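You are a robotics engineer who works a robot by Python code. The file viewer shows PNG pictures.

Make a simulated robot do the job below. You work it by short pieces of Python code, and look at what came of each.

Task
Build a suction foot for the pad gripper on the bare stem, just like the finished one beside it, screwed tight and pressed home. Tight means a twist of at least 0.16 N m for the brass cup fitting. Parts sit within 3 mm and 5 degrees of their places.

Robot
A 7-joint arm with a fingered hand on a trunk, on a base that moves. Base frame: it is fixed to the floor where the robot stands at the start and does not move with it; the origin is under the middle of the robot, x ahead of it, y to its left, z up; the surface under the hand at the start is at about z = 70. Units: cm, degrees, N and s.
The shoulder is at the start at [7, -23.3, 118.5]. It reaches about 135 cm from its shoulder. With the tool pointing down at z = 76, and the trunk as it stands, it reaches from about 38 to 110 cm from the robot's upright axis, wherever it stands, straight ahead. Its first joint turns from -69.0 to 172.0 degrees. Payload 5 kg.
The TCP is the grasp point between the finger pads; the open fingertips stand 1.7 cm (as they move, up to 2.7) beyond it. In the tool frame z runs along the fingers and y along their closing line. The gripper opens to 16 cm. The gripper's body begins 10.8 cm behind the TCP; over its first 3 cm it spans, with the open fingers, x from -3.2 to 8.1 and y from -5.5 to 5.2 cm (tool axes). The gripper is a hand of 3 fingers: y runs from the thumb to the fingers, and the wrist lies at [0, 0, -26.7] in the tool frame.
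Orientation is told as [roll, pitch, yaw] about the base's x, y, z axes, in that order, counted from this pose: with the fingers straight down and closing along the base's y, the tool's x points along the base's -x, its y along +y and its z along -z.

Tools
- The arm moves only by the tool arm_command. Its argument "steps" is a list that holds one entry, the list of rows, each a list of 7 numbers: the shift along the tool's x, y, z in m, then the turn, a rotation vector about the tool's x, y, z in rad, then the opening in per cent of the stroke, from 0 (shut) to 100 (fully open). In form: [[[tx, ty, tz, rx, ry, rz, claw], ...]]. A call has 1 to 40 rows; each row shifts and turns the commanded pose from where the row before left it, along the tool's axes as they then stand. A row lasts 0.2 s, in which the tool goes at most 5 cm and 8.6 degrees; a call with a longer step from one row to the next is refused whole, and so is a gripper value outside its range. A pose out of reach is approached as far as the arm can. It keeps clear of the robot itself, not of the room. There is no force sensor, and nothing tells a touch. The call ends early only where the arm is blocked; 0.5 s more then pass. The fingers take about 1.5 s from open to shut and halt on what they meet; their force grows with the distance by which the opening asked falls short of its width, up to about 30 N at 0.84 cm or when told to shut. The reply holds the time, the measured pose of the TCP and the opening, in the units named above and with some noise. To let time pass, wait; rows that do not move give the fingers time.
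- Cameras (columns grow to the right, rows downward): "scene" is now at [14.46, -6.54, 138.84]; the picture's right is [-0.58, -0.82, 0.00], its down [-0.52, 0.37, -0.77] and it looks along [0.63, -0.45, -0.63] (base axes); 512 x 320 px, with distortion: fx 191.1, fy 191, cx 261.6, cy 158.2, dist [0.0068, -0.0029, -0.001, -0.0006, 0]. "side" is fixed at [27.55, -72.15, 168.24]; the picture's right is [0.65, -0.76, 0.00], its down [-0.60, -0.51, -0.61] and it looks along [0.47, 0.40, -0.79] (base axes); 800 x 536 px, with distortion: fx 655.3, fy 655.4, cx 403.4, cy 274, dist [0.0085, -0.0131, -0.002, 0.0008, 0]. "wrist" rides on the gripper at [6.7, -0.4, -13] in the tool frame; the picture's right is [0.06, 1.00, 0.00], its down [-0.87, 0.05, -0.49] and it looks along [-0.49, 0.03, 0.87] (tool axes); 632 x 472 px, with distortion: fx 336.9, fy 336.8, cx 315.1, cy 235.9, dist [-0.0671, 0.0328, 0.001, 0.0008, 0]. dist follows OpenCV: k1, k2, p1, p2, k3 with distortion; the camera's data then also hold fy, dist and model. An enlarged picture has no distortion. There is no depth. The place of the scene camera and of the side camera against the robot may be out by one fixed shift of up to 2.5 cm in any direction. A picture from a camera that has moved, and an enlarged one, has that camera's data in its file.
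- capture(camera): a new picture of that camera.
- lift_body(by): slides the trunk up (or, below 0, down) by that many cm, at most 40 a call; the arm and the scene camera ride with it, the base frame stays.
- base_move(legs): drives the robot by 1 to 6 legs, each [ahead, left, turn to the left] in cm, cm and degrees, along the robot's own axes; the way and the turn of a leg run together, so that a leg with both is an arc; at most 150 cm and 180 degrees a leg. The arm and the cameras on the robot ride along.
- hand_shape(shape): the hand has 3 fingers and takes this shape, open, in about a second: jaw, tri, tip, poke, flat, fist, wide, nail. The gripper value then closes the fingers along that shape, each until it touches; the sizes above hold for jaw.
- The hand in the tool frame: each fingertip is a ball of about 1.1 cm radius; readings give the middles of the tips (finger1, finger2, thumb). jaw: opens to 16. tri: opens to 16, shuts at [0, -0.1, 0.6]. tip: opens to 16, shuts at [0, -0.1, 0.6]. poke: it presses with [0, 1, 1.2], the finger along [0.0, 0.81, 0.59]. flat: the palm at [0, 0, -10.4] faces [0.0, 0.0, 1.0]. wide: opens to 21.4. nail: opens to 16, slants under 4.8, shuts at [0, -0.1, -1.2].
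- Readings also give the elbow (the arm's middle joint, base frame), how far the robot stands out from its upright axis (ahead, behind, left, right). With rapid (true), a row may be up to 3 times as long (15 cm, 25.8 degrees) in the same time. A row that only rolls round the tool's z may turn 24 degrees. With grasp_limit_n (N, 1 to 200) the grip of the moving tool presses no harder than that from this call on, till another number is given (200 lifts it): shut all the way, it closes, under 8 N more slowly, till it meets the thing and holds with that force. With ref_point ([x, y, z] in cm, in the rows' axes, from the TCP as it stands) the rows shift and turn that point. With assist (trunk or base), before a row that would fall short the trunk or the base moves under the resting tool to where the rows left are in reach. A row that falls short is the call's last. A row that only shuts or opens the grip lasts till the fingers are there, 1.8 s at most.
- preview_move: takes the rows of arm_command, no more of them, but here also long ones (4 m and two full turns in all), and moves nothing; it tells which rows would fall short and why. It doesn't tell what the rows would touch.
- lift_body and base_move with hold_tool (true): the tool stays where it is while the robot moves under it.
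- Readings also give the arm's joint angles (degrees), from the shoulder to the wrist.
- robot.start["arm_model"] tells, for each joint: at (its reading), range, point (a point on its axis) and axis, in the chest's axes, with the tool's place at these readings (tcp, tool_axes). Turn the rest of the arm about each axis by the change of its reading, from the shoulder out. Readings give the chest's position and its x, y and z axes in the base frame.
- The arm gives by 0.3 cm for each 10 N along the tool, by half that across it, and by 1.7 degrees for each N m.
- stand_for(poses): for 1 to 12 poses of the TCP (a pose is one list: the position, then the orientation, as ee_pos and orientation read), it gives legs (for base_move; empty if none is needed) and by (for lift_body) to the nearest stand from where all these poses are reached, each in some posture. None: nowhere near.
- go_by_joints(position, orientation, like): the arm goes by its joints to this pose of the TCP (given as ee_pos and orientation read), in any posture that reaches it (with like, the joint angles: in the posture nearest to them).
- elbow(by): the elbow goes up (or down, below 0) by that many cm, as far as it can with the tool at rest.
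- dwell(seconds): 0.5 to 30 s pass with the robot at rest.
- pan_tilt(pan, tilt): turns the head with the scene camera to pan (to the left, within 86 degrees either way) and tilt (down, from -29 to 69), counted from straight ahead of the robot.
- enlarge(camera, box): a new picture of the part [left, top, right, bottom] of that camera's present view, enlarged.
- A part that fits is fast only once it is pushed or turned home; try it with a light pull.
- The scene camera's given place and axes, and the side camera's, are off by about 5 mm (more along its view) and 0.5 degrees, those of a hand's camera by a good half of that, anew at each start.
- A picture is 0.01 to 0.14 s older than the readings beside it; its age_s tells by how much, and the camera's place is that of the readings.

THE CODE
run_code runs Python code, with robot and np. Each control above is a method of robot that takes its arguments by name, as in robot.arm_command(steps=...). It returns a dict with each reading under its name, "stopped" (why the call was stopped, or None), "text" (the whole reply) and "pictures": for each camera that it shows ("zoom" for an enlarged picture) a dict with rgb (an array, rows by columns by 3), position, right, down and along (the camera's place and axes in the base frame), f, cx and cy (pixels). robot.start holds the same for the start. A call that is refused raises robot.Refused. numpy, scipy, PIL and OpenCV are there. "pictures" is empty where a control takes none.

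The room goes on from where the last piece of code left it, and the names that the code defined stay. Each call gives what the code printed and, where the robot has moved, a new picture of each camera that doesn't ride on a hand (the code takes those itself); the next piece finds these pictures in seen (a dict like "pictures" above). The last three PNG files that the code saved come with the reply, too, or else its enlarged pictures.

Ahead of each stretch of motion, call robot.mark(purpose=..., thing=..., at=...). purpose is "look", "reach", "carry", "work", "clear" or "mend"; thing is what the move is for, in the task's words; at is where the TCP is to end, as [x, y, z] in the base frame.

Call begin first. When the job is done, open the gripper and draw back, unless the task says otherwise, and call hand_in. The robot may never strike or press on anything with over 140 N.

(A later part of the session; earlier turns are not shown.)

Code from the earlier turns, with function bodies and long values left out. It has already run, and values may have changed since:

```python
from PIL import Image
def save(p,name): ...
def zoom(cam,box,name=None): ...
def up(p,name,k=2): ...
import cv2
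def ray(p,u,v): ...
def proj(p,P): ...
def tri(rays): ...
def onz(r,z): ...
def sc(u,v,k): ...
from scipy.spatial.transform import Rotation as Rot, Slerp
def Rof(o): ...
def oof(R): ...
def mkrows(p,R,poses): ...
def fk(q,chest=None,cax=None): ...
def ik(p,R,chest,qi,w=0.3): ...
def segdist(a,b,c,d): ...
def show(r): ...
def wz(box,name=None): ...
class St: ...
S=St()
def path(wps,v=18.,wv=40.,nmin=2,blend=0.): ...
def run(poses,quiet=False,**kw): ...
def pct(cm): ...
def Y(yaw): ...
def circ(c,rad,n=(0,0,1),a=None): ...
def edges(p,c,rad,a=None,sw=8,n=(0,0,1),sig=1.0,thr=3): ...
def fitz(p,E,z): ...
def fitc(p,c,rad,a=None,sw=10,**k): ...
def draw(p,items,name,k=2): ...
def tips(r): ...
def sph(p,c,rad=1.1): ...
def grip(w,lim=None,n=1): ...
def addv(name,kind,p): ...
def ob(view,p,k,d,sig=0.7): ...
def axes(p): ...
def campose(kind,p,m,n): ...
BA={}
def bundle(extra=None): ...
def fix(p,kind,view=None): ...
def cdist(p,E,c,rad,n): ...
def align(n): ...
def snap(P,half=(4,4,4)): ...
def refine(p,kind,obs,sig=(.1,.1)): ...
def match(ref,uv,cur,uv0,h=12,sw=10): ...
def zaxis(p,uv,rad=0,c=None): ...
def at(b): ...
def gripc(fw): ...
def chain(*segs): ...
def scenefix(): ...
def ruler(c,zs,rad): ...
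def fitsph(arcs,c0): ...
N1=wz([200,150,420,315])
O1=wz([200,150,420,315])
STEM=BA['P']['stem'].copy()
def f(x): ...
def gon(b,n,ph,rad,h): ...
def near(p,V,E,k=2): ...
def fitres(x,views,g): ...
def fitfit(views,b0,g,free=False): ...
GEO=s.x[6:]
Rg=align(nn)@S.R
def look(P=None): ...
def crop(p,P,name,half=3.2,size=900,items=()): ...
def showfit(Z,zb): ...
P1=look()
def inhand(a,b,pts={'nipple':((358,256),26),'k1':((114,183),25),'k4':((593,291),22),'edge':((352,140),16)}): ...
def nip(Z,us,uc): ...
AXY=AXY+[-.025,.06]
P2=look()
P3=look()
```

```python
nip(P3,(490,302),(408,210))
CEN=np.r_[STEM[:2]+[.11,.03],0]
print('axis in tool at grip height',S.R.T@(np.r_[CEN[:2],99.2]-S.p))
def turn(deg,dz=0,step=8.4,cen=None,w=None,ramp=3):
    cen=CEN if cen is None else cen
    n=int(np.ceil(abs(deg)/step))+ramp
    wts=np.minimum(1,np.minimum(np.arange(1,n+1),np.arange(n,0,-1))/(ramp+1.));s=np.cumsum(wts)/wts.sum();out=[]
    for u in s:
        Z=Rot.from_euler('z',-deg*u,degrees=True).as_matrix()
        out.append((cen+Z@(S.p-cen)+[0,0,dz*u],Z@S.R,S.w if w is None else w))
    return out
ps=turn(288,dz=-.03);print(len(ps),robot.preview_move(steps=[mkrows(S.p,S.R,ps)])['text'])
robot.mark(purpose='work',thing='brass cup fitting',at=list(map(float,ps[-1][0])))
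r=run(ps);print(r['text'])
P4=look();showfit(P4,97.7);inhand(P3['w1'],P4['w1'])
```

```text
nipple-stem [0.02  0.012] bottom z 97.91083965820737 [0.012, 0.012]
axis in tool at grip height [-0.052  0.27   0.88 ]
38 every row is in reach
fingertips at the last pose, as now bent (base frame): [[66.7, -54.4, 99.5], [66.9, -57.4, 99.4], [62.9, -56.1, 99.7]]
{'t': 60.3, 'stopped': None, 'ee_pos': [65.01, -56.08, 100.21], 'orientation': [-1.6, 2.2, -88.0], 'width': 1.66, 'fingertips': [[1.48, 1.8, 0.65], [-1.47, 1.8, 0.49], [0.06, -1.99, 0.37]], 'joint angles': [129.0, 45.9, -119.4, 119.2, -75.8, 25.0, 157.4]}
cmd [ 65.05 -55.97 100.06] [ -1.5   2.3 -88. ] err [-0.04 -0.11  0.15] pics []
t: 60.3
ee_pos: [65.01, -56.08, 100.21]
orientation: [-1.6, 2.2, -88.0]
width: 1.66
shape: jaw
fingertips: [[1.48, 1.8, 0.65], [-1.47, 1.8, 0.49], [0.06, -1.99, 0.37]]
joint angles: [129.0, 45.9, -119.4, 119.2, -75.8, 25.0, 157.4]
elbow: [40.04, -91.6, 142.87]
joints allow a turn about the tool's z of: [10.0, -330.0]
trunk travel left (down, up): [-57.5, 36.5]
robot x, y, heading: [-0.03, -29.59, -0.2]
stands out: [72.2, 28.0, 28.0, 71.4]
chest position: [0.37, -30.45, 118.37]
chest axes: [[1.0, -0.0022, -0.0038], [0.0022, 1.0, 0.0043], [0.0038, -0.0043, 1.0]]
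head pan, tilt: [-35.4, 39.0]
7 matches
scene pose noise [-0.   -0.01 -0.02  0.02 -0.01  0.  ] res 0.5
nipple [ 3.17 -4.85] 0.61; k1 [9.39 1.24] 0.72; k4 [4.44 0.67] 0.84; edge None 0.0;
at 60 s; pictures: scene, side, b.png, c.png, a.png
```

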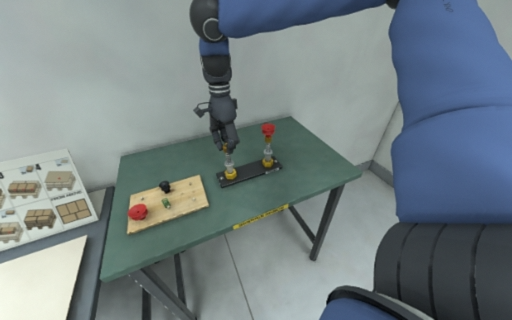

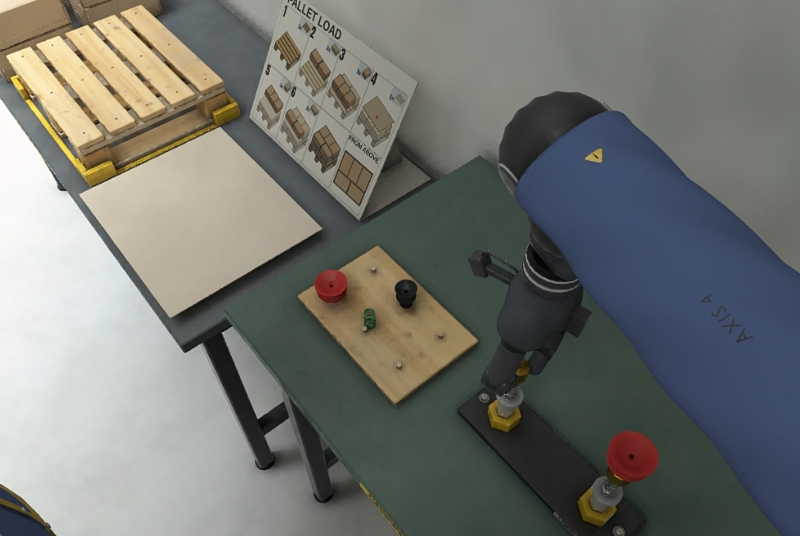

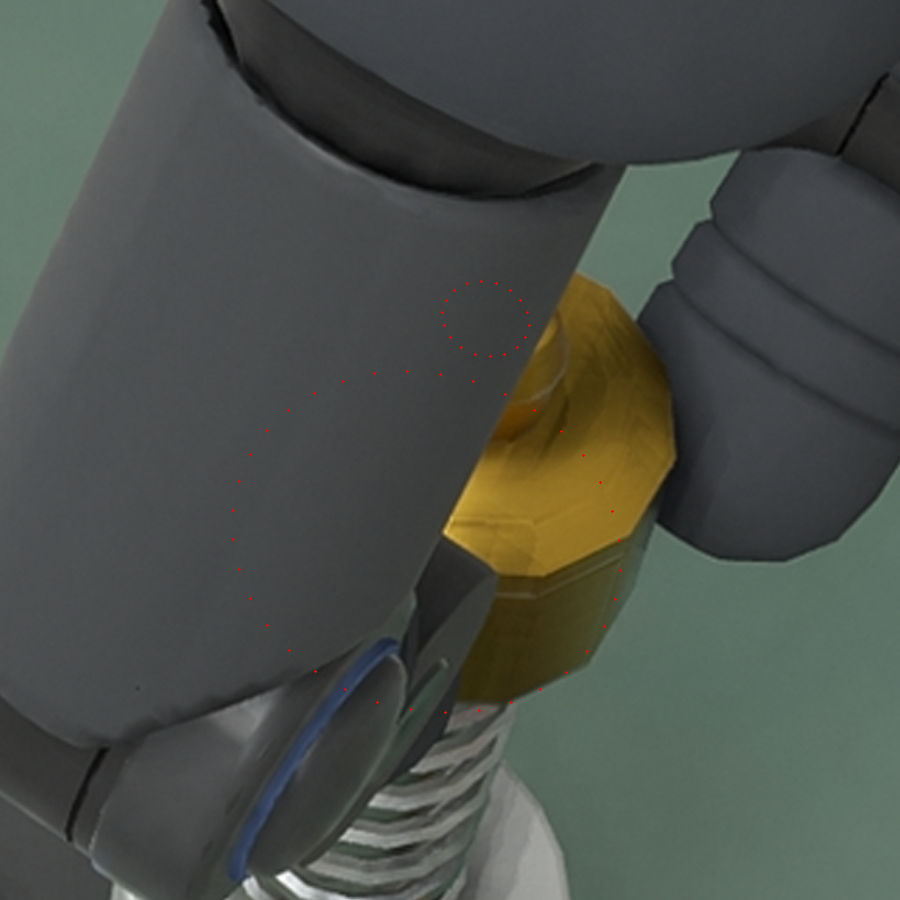

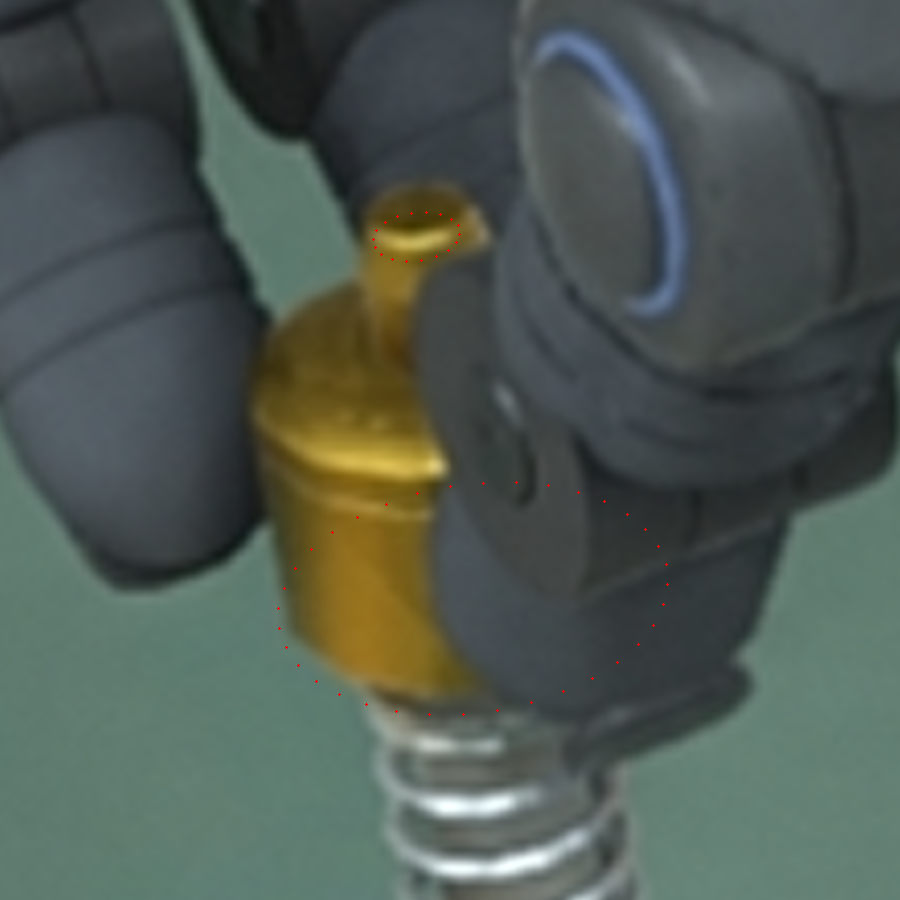

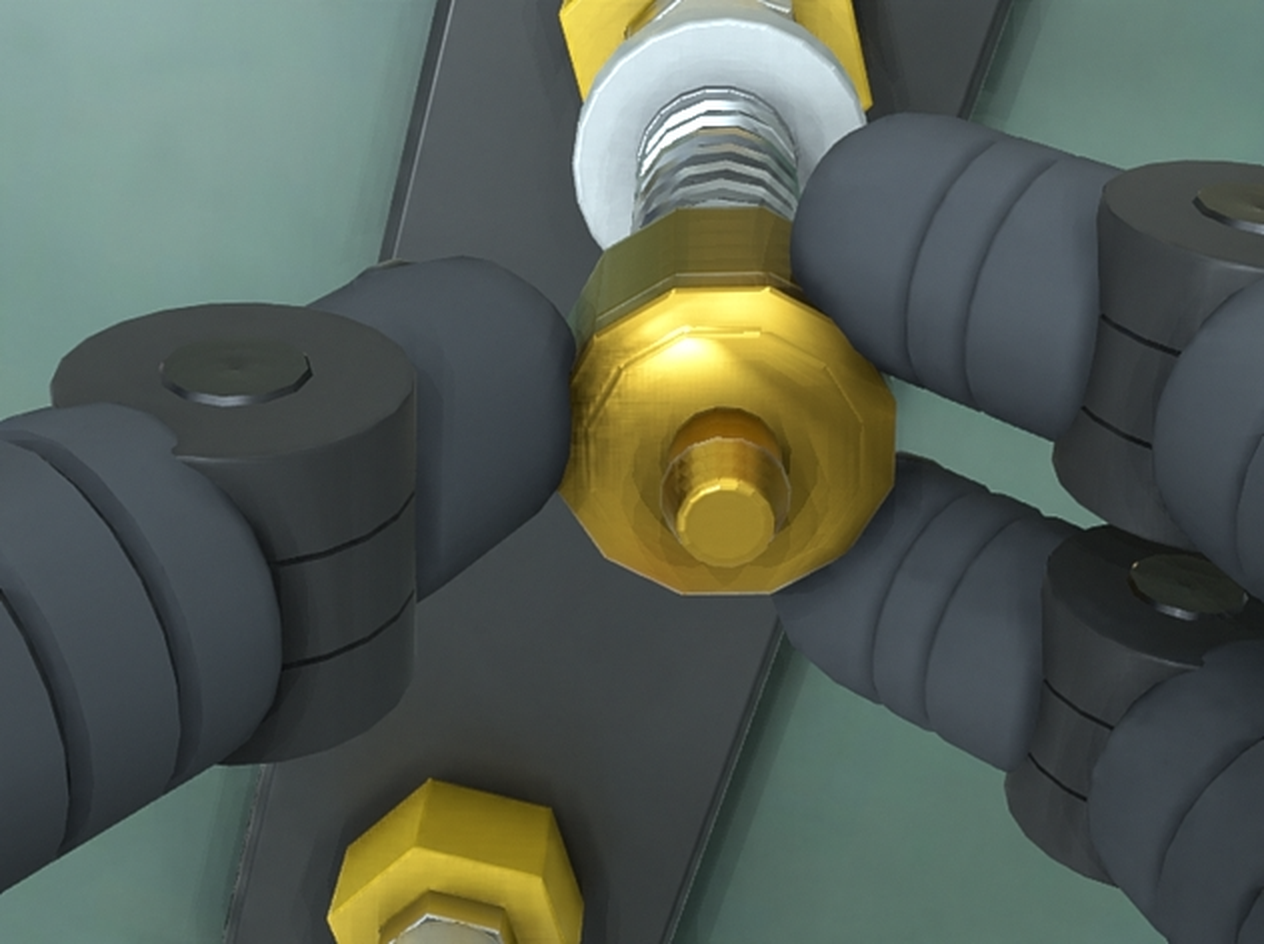

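```python
def pair(Zs,key,zc,half,name,items=(),size=600):
    ims=[]
    for Z in Zs:
        crop(Z[key],np.r_[STEM[:2],zc],'/tmp/t.png',half=half,size=size,items=items);ims.append(np.array(Image.open('/tmp/t.png')))
    Image.fromarray(np.hstack(ims)).save(name)
c=lambda z:np.r_[STEM[:2],z]
it=[(circ(c(97.08),.9)[::3],(0,255,255)),(circ(c(92.28),1.69)[::3],(0,255,255)),(circ(c(97.91),1.39)[::3],(255,0,0)),(circ(c(97.91+GEO[5]),.3)[::6],(255,0,0))]
pair([P1,P3,P4],'fc',97,5.5,'a.png',it)
pair([P1,P3,P4],'fs',97,4,'b.png',it)
# wrist-camera model fits
def wfit(Z,d):
    fw=fix(Z['w1'],'wrist');s=fitfit([(fw,d)],c(97.9),GEO);A=axes(fw);return s.x,A.T@(s.x[:3]-fw['position']),np.abs(s.fun).max()
print(wfit(P3,dict(B=[(671,209),(756,208),(602,251)],G=[(667,271),(760,270)],T=[(665,286),(762,285),(890,392),(889,481),(767,591),(682,592),(601,556),(555,487)],N=(719,521))))
print(wfit(P4,dict(B=[(677,209),(763,208),(605,252)],G=[(676,273),(770,272)],T=[(675,289),(771,288),(896,399),(894,486),(770,594),(686,595),(605,558),(559,487)],N=(725,527))))
```

```text
(array([ 65.189, -56.066,  97.957,   0.006,   0.003,  41.01 ]), array([ 0.499, -1.211, 16.798]), np.float64(2.336661830765763))
(array([ 65.247, -56.082,  97.766,   0.008,  -0.004,  22.299]), array([ 0.532, -1.199, 16.72 ]), np.float64(1.6339851388472653))
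at 60 s; pictures: a.png, t.png, b.png
```

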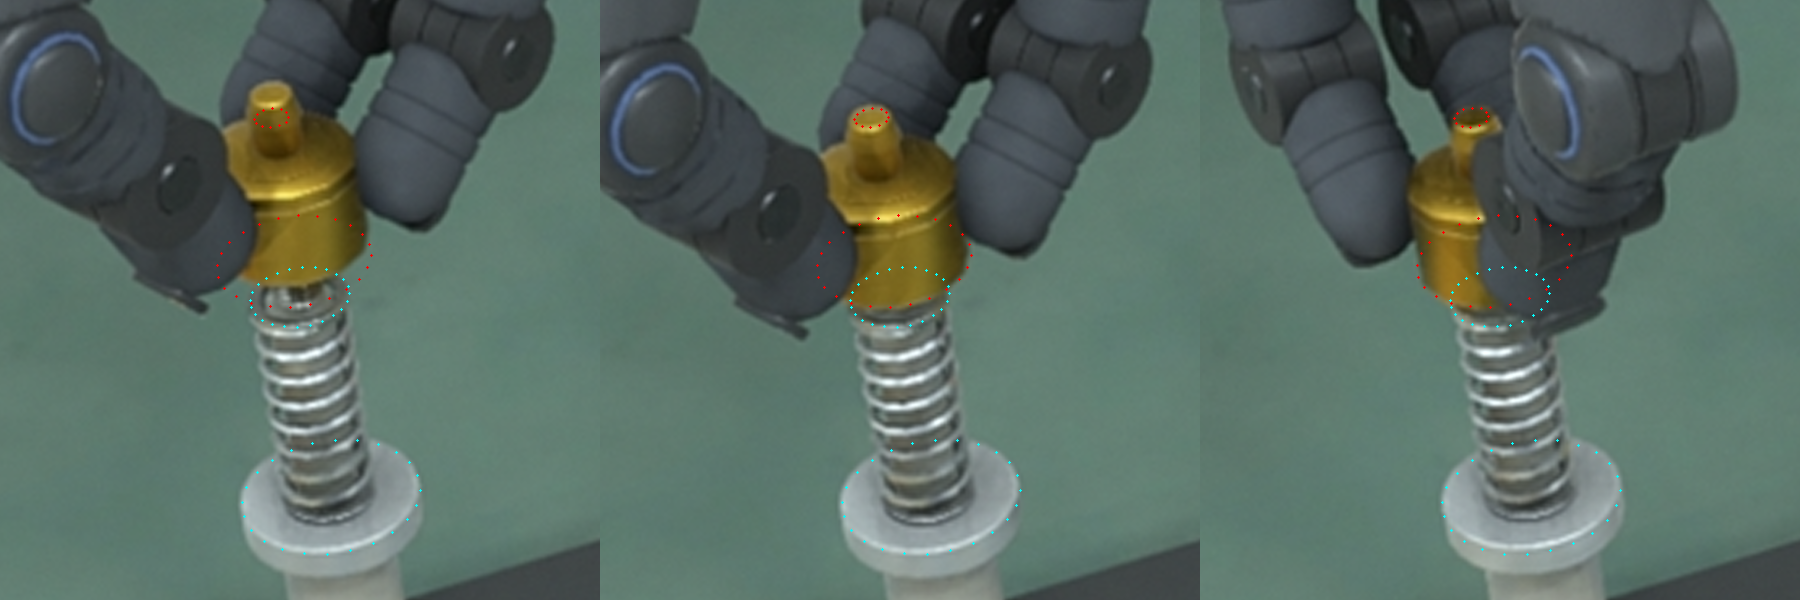

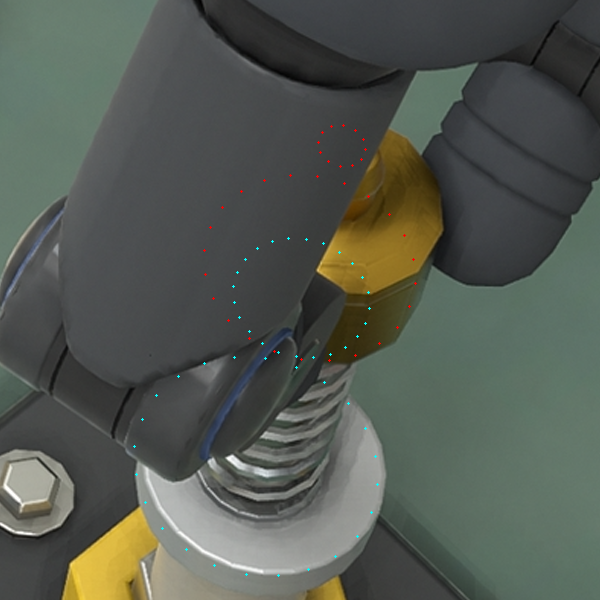

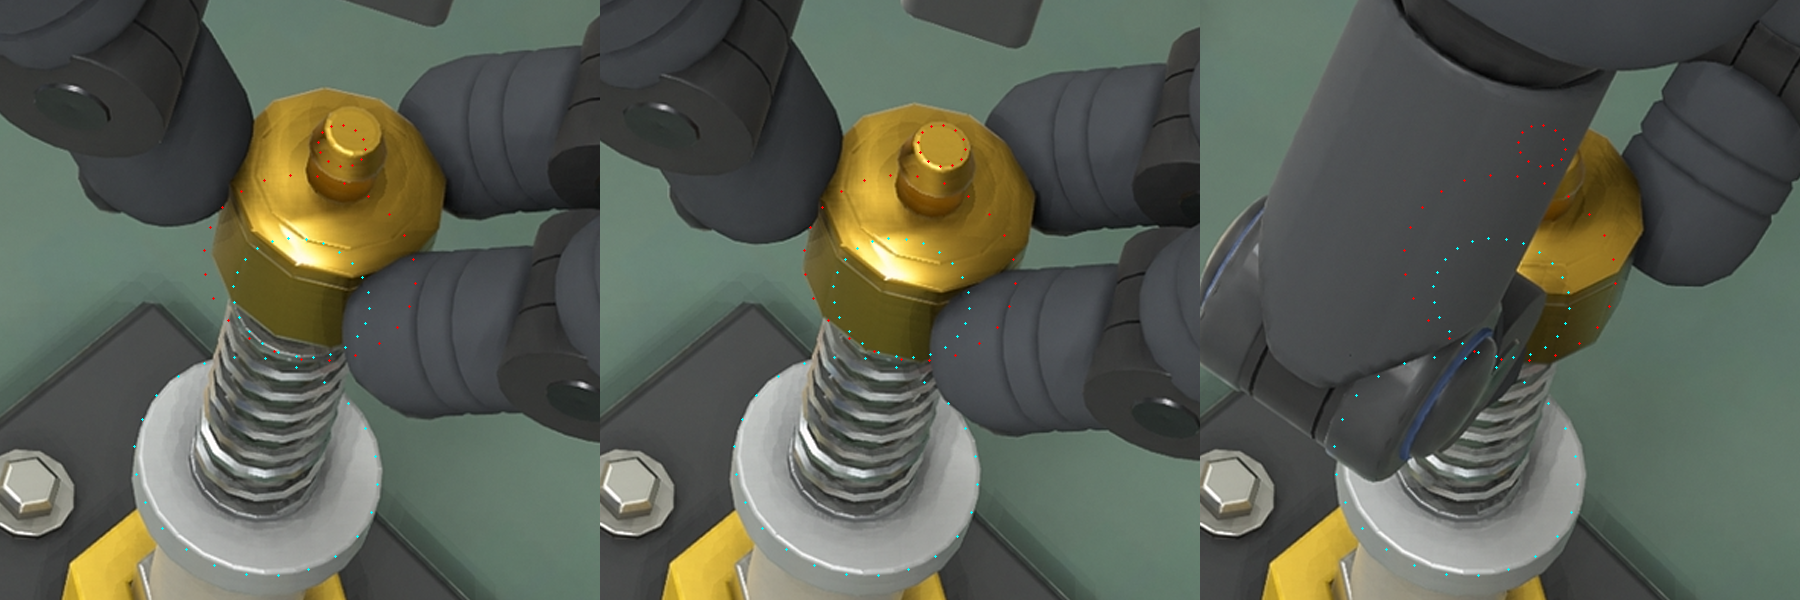

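```python
AX_t=np.array([-.03,.27,0])
def seat(yaw,z): 
    R=Y(yaw);return np.r_[(CEN-R@AX_t)[:2],z],R
def sweep(y0,y1,z0,z1,w,step=23.,ramp=2):
    n=int(np.ceil(abs(y1-y0)/step))+ramp
    wts=np.minimum(1,np.minimum(np.arange(1,n+1),np.arange(n,0,-1))/(ramp+1.));s=np.cumsum(wts)/wts.sum()
    return [(*seat(y0+(y1-y0)*u,z0+(z1-z0)*u),w) for u in s]
WO=pct(3.3)
ps=[(S.p,S.R,WO),(*seat(-83,100.06),WO)]+sweep(-83,236,100.06,100.06,WO)
print(len(ps),robot.preview_move(steps=[mkrows(S.p,S.R,ps)])['text'])
robot.mark(purpose='work',thing='brass cup fitting',at=list(map(float,ps[-1][0])))
try:
    r=run(ps);print(r['text'])
    P5=look();showfit(P5,97.8)
except robot.Refused as e: print('refused',e)
```

```text
18 every row is in reach
fingertips at the last pose, as now bent (base frame): [[67.3, -55.6, 99.5], [65.7, -58.1, 99.5], [63.3, -54.7, 99.7]]
{'t': 65.4, 'stopped': None, 'ee_pos': [65.04, -55.88, 100.17], 'orientation': [0.0, 0.2, -123.9], 'width': 3.36, 'fingertips': [[1.53, 2.69, 0.61], [-1.53, 2.71, 0.63], [-0.01, -2.79, 0.48]], 'joint angles': [137.4, 40.9, -131.4, 121.0, -66.4, 25.3, -163.6]}
cmd [ 65.09 -55.8  100.06] [   0.    0. -124.] err [-0.05 -0.08  0.11] pics []
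t: 65.4
ee_pos: [65.04, -55.88, 100.17]
orientation: [0.0, 0.2, -123.9]
width: 3.36
shape: jaw
fingertips: [[1.53, 2.69, 0.61], [-1.53, 2.71, 0.63], [-0.01, -2.79, 0.48]]
joint angles: [137.4, 40.9, -131.4, 121.0, -66.4, 25.3, -163.6]
elbow: [38.77, -88.08, 149.55]
joints allow a turn about the tool's z of: [330.0, -10.0]
trunk travel left (down, up): [-57.5, 36.5]
robot x, y, heading: [-0.03, -29.59, -0.2]
stands out: [72.9, 28.0, 28.0, 68.3]
chest position: [0.39, -30.38, 118.52]
chest axes: [[1.0, -0.0022, -0.0038], [0.0023, 1.0, 0.0041], [0.0038, -0.0041, 1.0]]
head pan, tilt: [-35.4, 39.0]
7 matches
scene pose noise [-0.01 -0.01 -0.    0.02 -0.01 -0.01] res 0.7
at 65 s; pictures: scene, side, b.png, c.png, a.png
```

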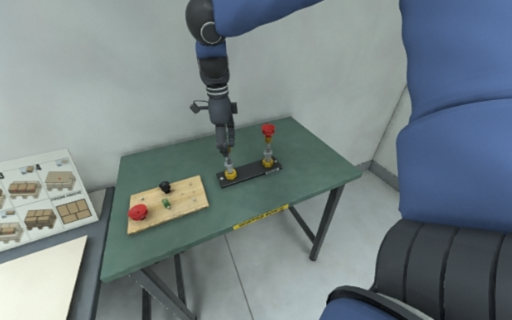

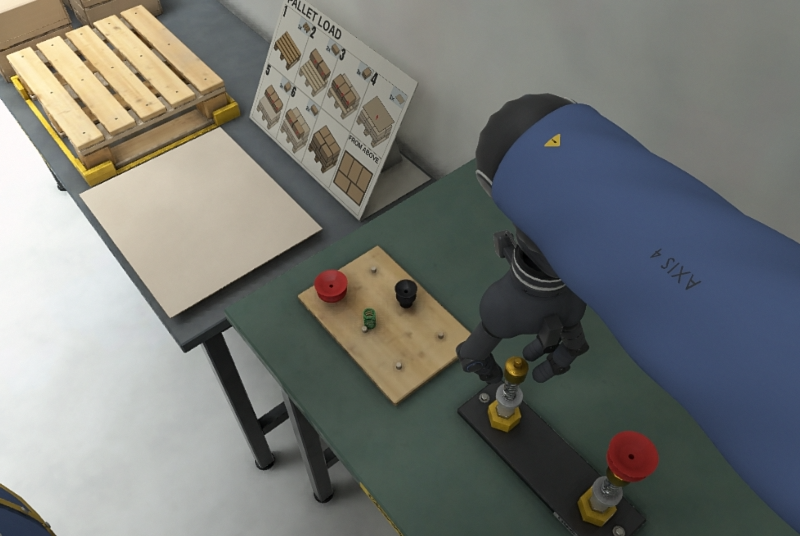

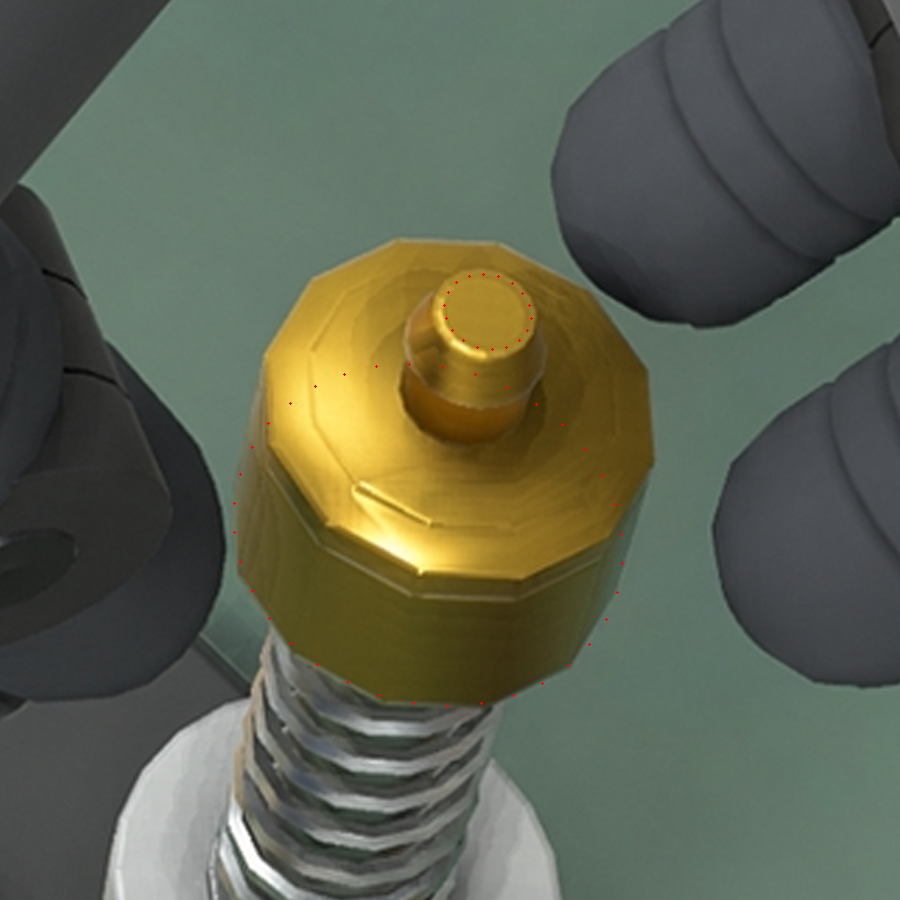

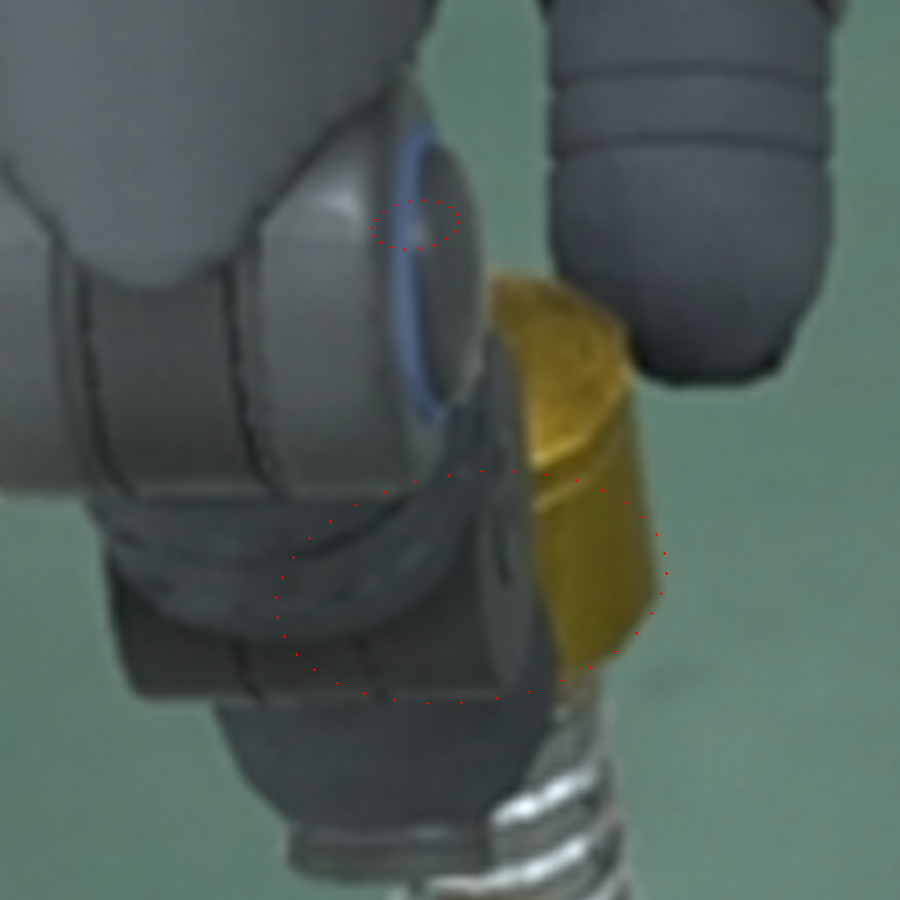

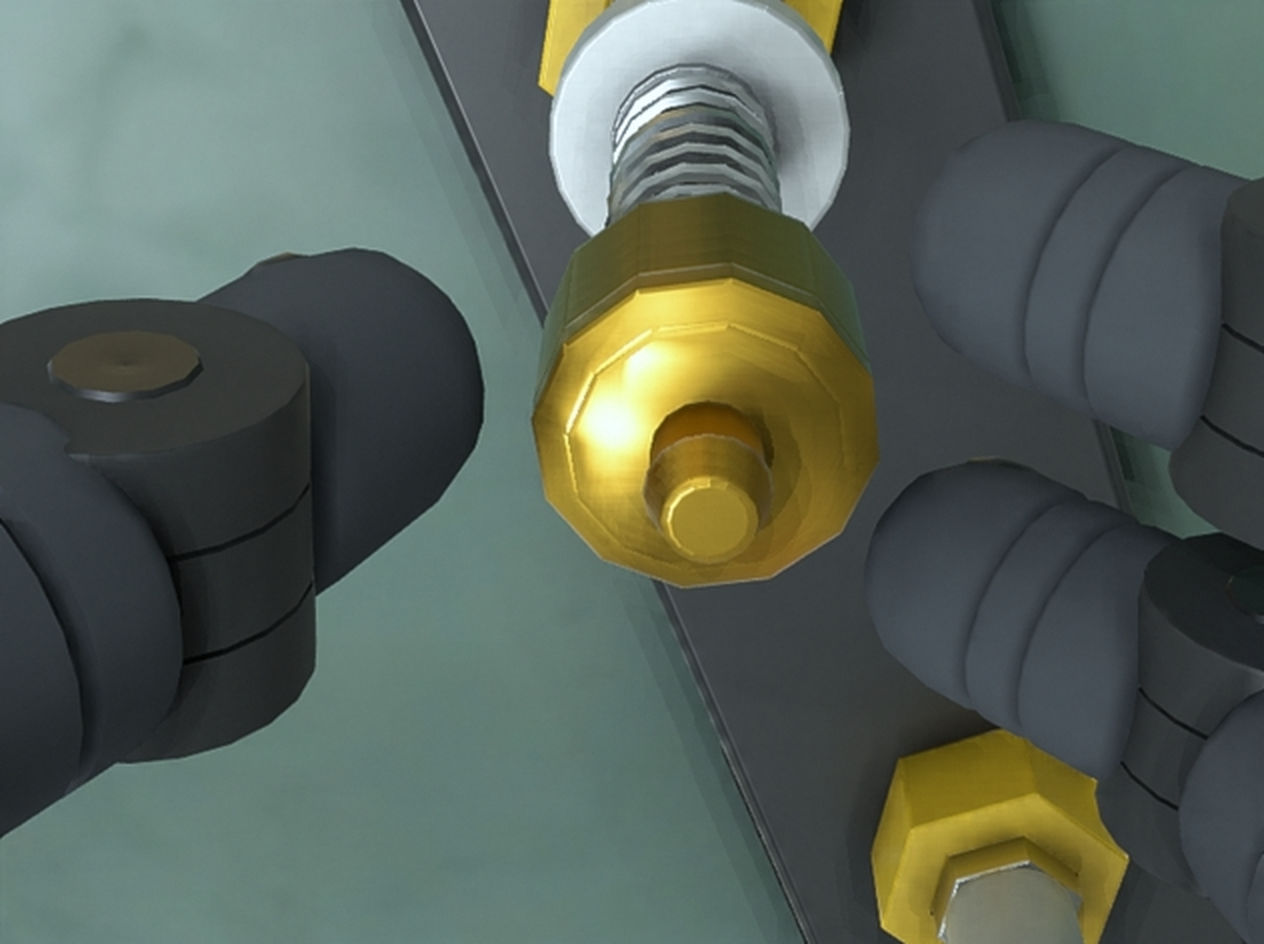

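```python
def gold(p):
    hsv=cv2.cvtColor(p['rgb'],cv2.COLOR_RGB2HSV);return (hsv[...,1]>110)&(hsv[...,0]>12)&(hsv[...,0]<36)
def fit_h(Z):
    """height of the free fitting from the side camera, by matching the nipple"""
    q=crop(Z['fs'],np.r_[STEM[:2],99],None);ref=P5['cs']
    m,qq=match(ref,(485,330),q,(480,350),h=60,sw=50)
    a=proj(ref,c(97.8+GEO[5]))[0];b=proj(ref,c(96.8+GEO[5]))[0];d=m-np.array([485,330]);u=b-a
    print('fitting bottom z %.3f'%(97.8-d@u/(u@u)),'lateral px %.1f'%(np.cross(np.r_[u/np.linalg.norm(u),0],np.r_[d,0])[2]),'q %.2f'%qq);return 97.8-d@u/(u@u)
ZT=100.06
def stroke(lim=12,y1=-94,y0=236):
    global ZT
    z1=ZT-.15*(y0-y1)/360
    robot.mark(purpose='work',thing='brass cup fitting',at=list(map(float,seat(y1,z1)[0])))
    run([(S.p,S.R,0)],quiet=True,grasp_limit_n=lim);a=wz([200,150,420,315])
    r=run(sweep(y0,y1,ZT,z1,0,step=21));b=wz([200,150,420,315]);ZT=z1
    return a,b
def back(y0=-94,y1=236):
    robot.mark(purpose='work',thing='brass cup fitting',at=list(map(float,seat(y1,ZT)[0])))
    return run([(S.p,S.R,WO)]+sweep(y0,y1,ZT,ZT,WO))
def two(a,b,name): Image.fromarray(np.hstack([a['rgb'],b['rgb']])).save(name)
a2,b2=stroke()
back();P6=look();showfit(P6,97.66);fit_h(P6);two(a2,b2,'a.png')
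```

```text
{'t': 71.5, 'stopped': None, 'ee_pos': [64.98, -56.08, 99.92], 'orientation': [0.1, 0.3, -94.1], 'width': 1.8, 'fingertips': [[1.44, 1.83, 0.61], [-1.48, 1.76, 0.59], [-0.01, -2.03, 0.44]], 'joint angles': [130.3, 44.7, -121.1, 120.7, -74.9, 22.9, 165.2]}
cmd [ 65.03 -55.93  99.92] [  0.   0. -94.] err [-0.05 -0.15 -0.  ] pics []
{'t': 77.0, 'stopped': None, 'ee_pos': [65.09, -55.95, 100.02], 'orientation': [-0.1, 0.2, -124.2], 'width': 3.26, 'fingertips': [[1.5, 2.71, 0.65], [-1.4, 2.65, 0.6], [0.04, -2.8, 0.52]], 'joint angles': [137.5, 40.8, -131.8, 121.1, -66.0, 25.3, -163.3]}
cmd [ 65.09 -55.8   99.92] [   0.    0. -124.] err [ 0.   -0.15  0.1 ] pics []
7 matches
scene pose noise [-0.   -0.02 -0.    0.02 -0.    0.01] res 1.1
fitting bottom z 97.662 lateral px -1.2 q 0.98
at 77 s; pictures: scene, side, b.png, c.png, a.png
```

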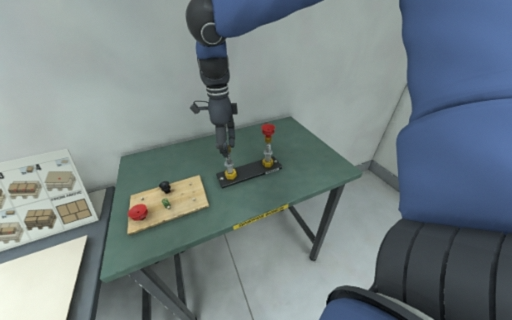

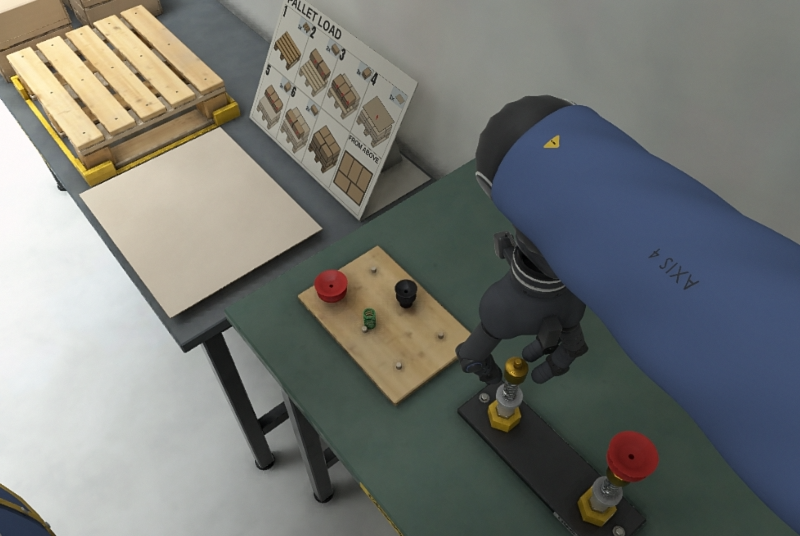

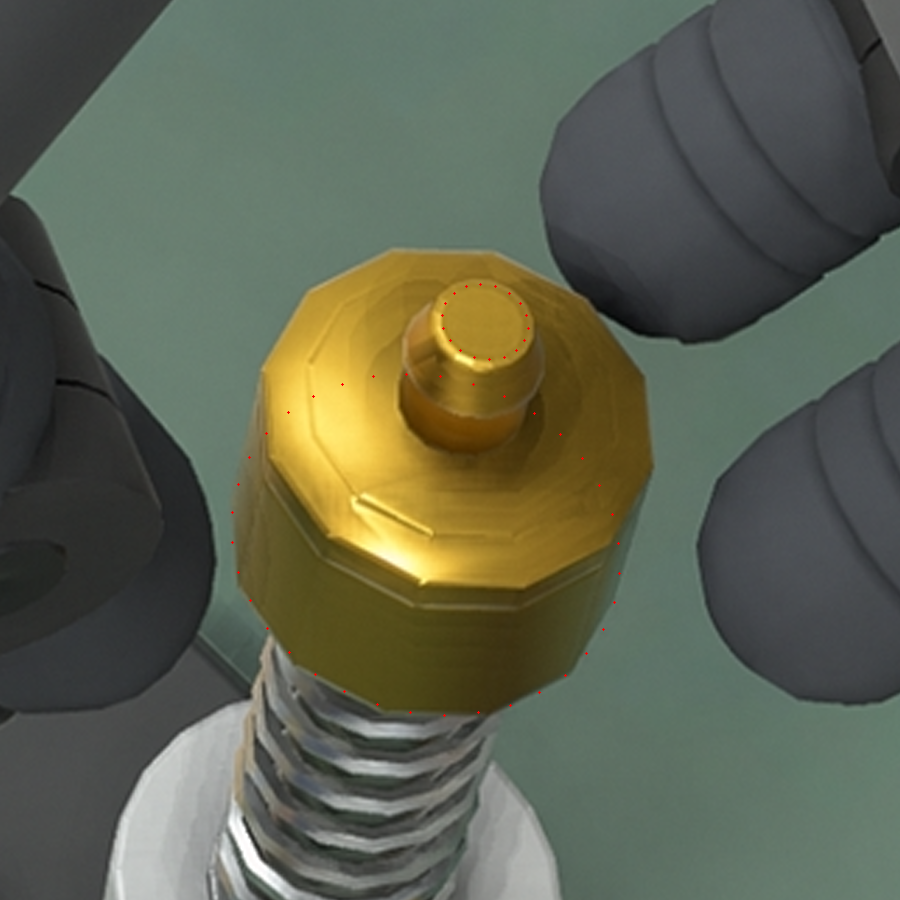

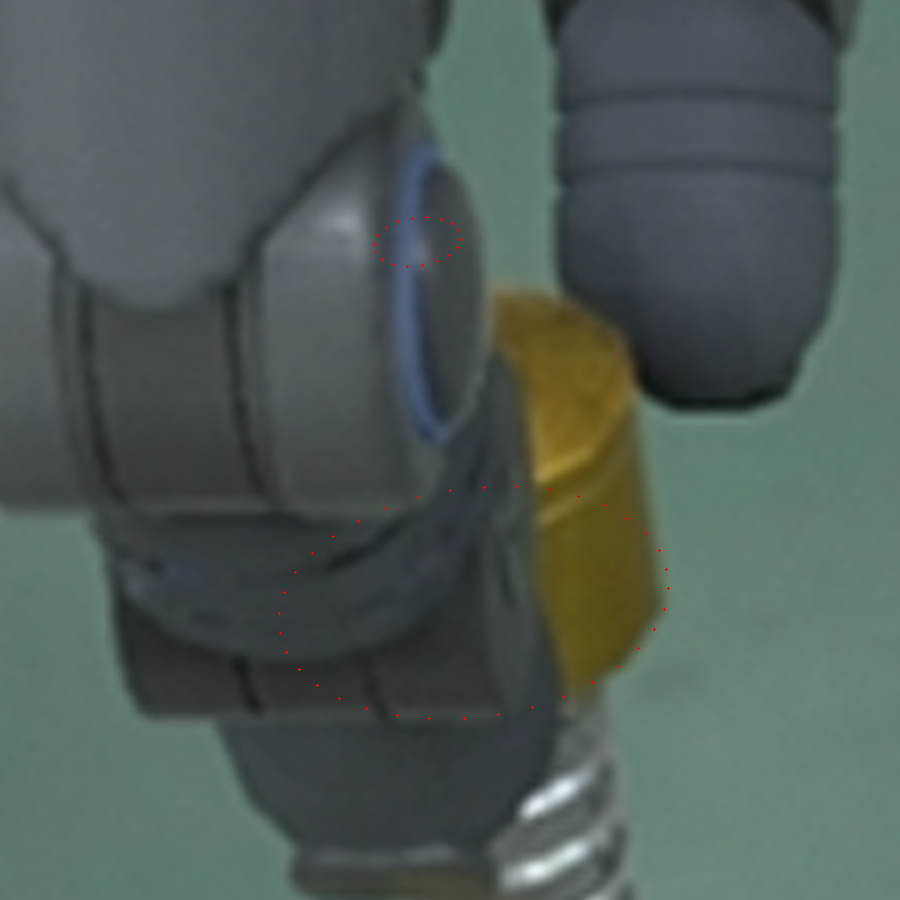

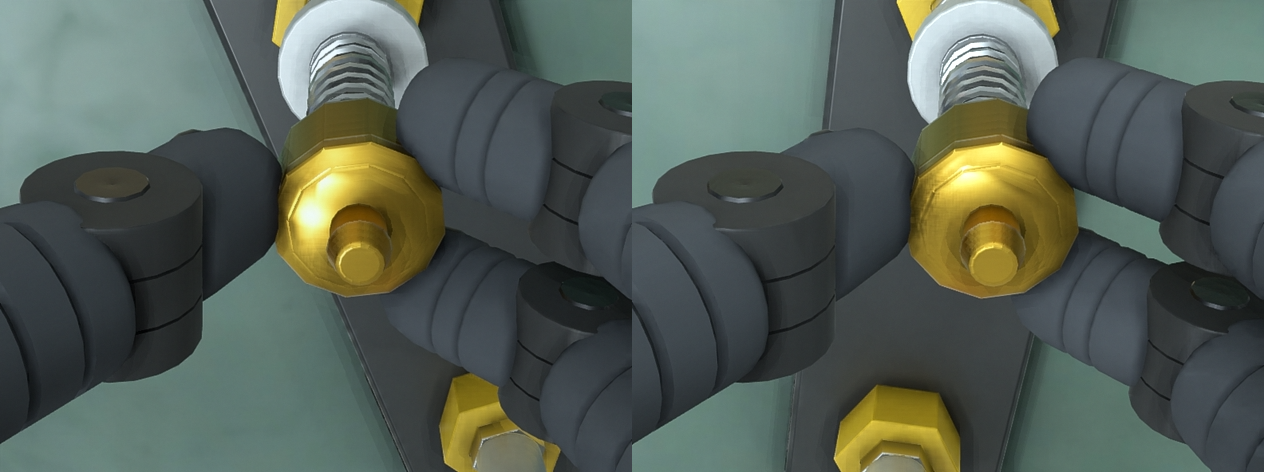

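```python
CEN=np.r_[STEM[:2]+[.08,.07],0]
a3,b3=stroke();back();P7=look();h=fit_h(P7)
if abs(h-97.525)<.05:
    a4,b4=stroke();back();P8=look();h=fit_h(P8);showfit(P8,h);two(a4,b4,'a.png')
else: showfit(P7,h);two(a3,b3,'a.png')
```

```text
{'t': 82.7, 'stopped': None, 'ee_pos': [64.86, -55.9, 99.8], 'orientation': [0.1, 0.1, -94.1], 'width': 1.7, 'fingertips': [[1.49, 1.82, 0.58], [-1.53, 1.74, 0.6], [-0.02, -2.02, 0.44]], 'joint angles': [130.5, 44.4, -121.6, 120.7, -74.6, 22.9, 165.4]}
cmd [ 65.   -55.89  99.78] [  0.   0. -94.] err [-0.14 -0.01  0.02] pics []
{'t': 88.3, 'stopped': None, 'ee_pos': [64.88, -55.89, 99.9], 'orientation': [-0.2, 0.1, -124.0], 'width': 3.32, 'fingertips': [[1.49, 2.74, 0.59], [-1.38, 2.7, 0.64], [0.03, -2.75, 0.52]], 'joint angles': [137.2, 40.8, -131.8, 121.2, -65.9, 25.1, -163.3]}
cmd [ 65.06 -55.76  99.78] [   0.    0. -124.] err [-0.18 -0.13  0.12] pics []
7 matches
scene pose noise [-0.01 -0.   -0.    0.01 -0.01  0.  ] res 1.0
fitting bottom z 97.530 lateral px -1.5 q 0.99
{'t': 94.7, 'stopped': None, 'ee_pos': [64.81, -55.81, 99.68], 'orientation': [-0.2, 0.3, -94.1], 'width': 1.75, 'fingertips': [[1.56, 1.95, 0.61], [-1.47, 1.87, 0.55], [0.06, -2.02, 0.48]], 'joint angles': [130.5, 44.4, -121.8, 120.8, -74.2, 22.8, 165.5]}
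cmd [ 65.   -55.89  99.65] [  0.   0. -94.] err [-0.19  0.08  0.03] pics []
{'t': 100.3, 'stopped': None, 'ee_pos': [64.91, -55.84, 99.68], 'orientation': [0.0, 0.1, -124.1], 'width': 3.26, 'fingertips': [[1.4, 2.67, 0.68], [-1.46, 2.73, 0.62], [-0.06, -2.92, 0.53]], 'joint angles': [137.6, 40.5, -132.4, 121.3, -65.4, 25.0, -163.1]}
cmd [ 65.06 -55.76  99.65] [   0.    0. -124.] err [-0.15 -0.08  0.03] pics []
7 matches
scene pose noise [-0.    0.   -0.    0.02 -0.   -0.01] res 0.8
fitting bottom z 97.394 lateral px -3.3 q 0.98
at 100 s; pictures: scene, side, b.png, c.png, a.png
```

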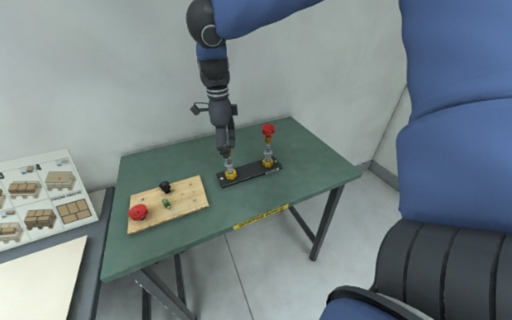

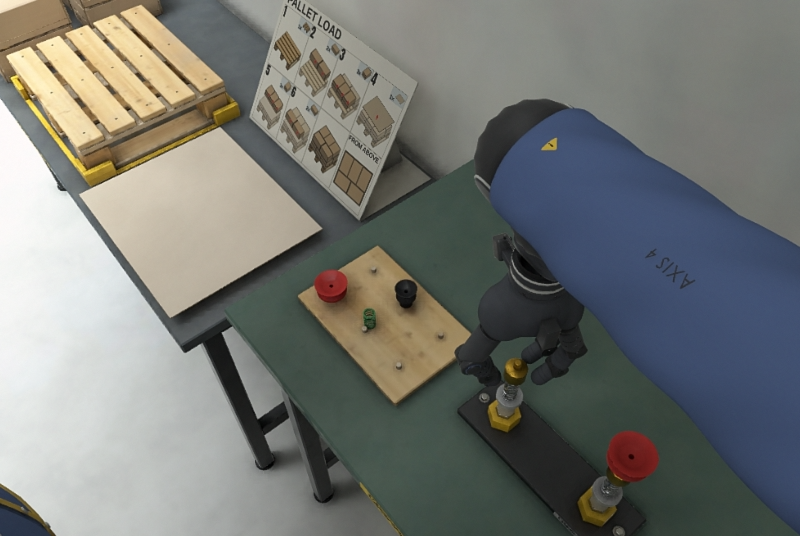

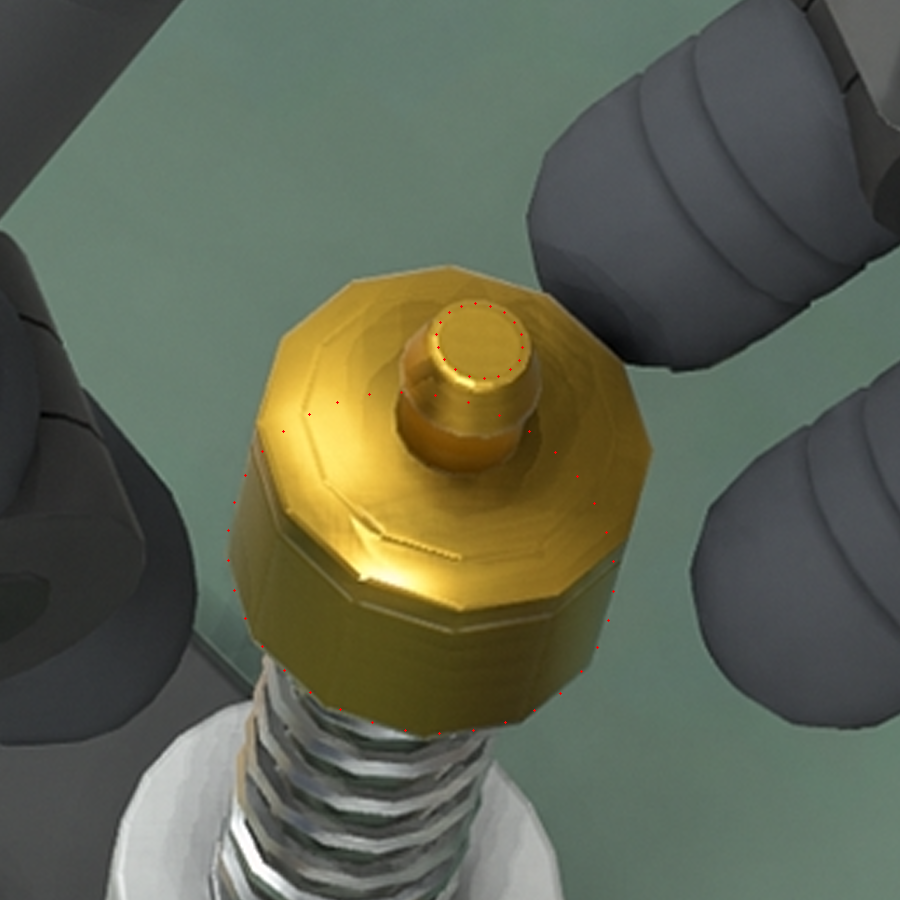

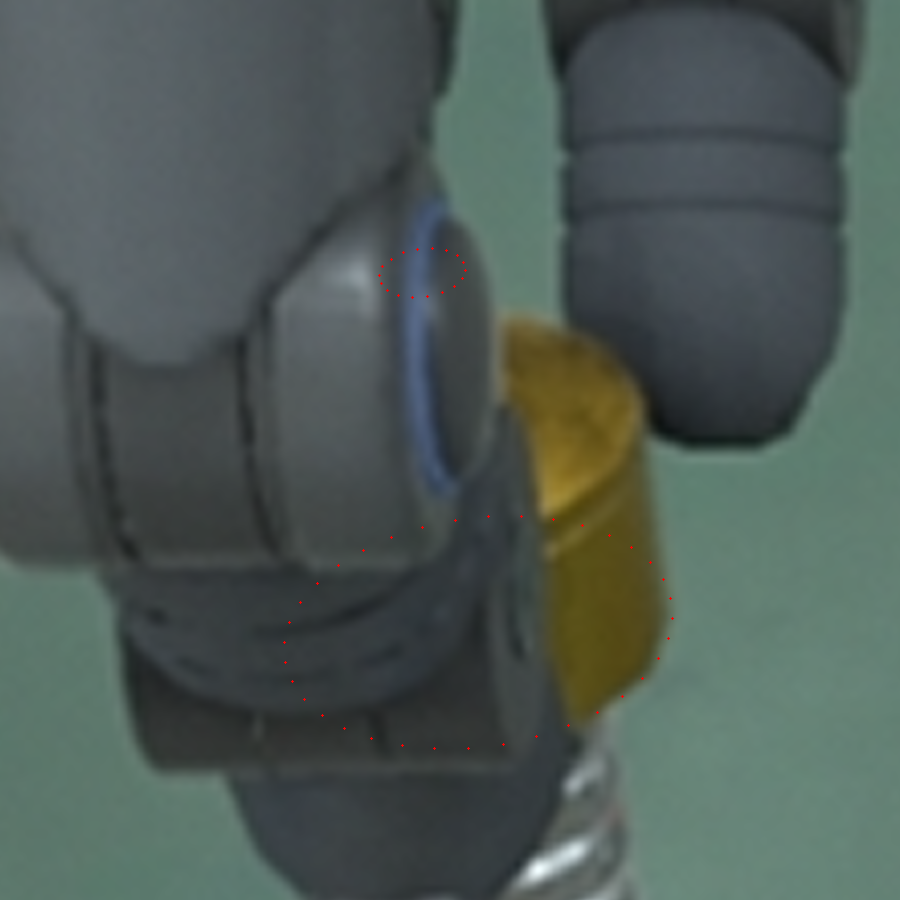

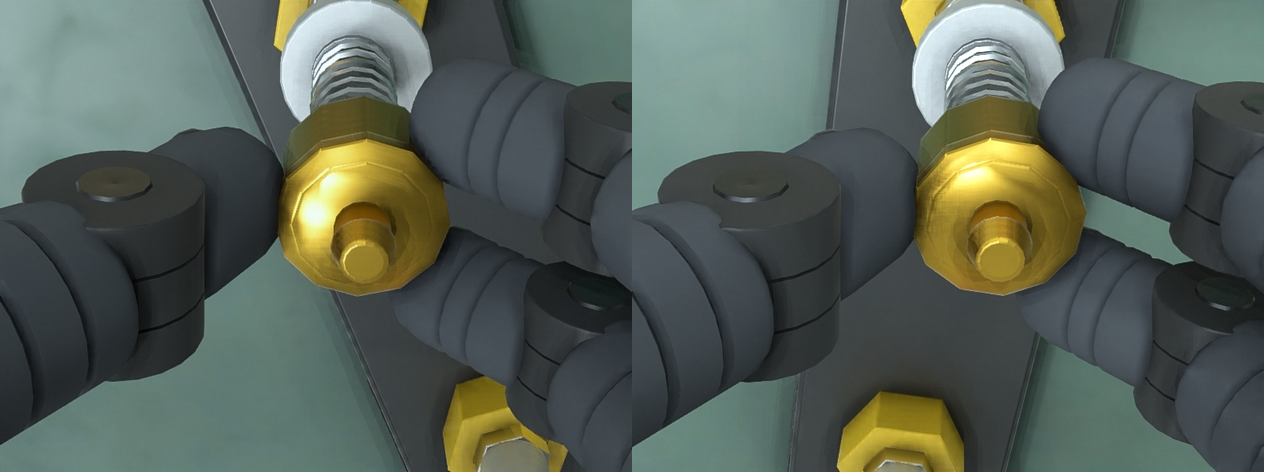

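```python
FH=BA['P']['finhole'];Qs=fix(zoom('side',[570,440,660,520]),'side');fq=scenefix();Qc=fq(zoom('scene',[245,120,293,174]))
cF=lambda z:np.r_[FH[:2],z]
it=[(circ(cF(92.28),1.69)[::2],(0,255,255)),(circ(cF(97.22),1.39)[::2],(255,0,0))]
qs=crop(Qs,cF(96),'a.png',half=4,size=1000,items=it);qc=crop(Qc,cF(97.5),'b.png',half=7,size=1100,items=it)
print(FH,STEM)
```

```text
7 matches
scene pose noise [-0.01 -0.   -0.01  0.02 -0.01 -0.01] res 0.8
[ 62.376 -71.767 102.427] [ 65.186 -56.007  98.611]
at 100 s; pictures: a.png, b.png
```

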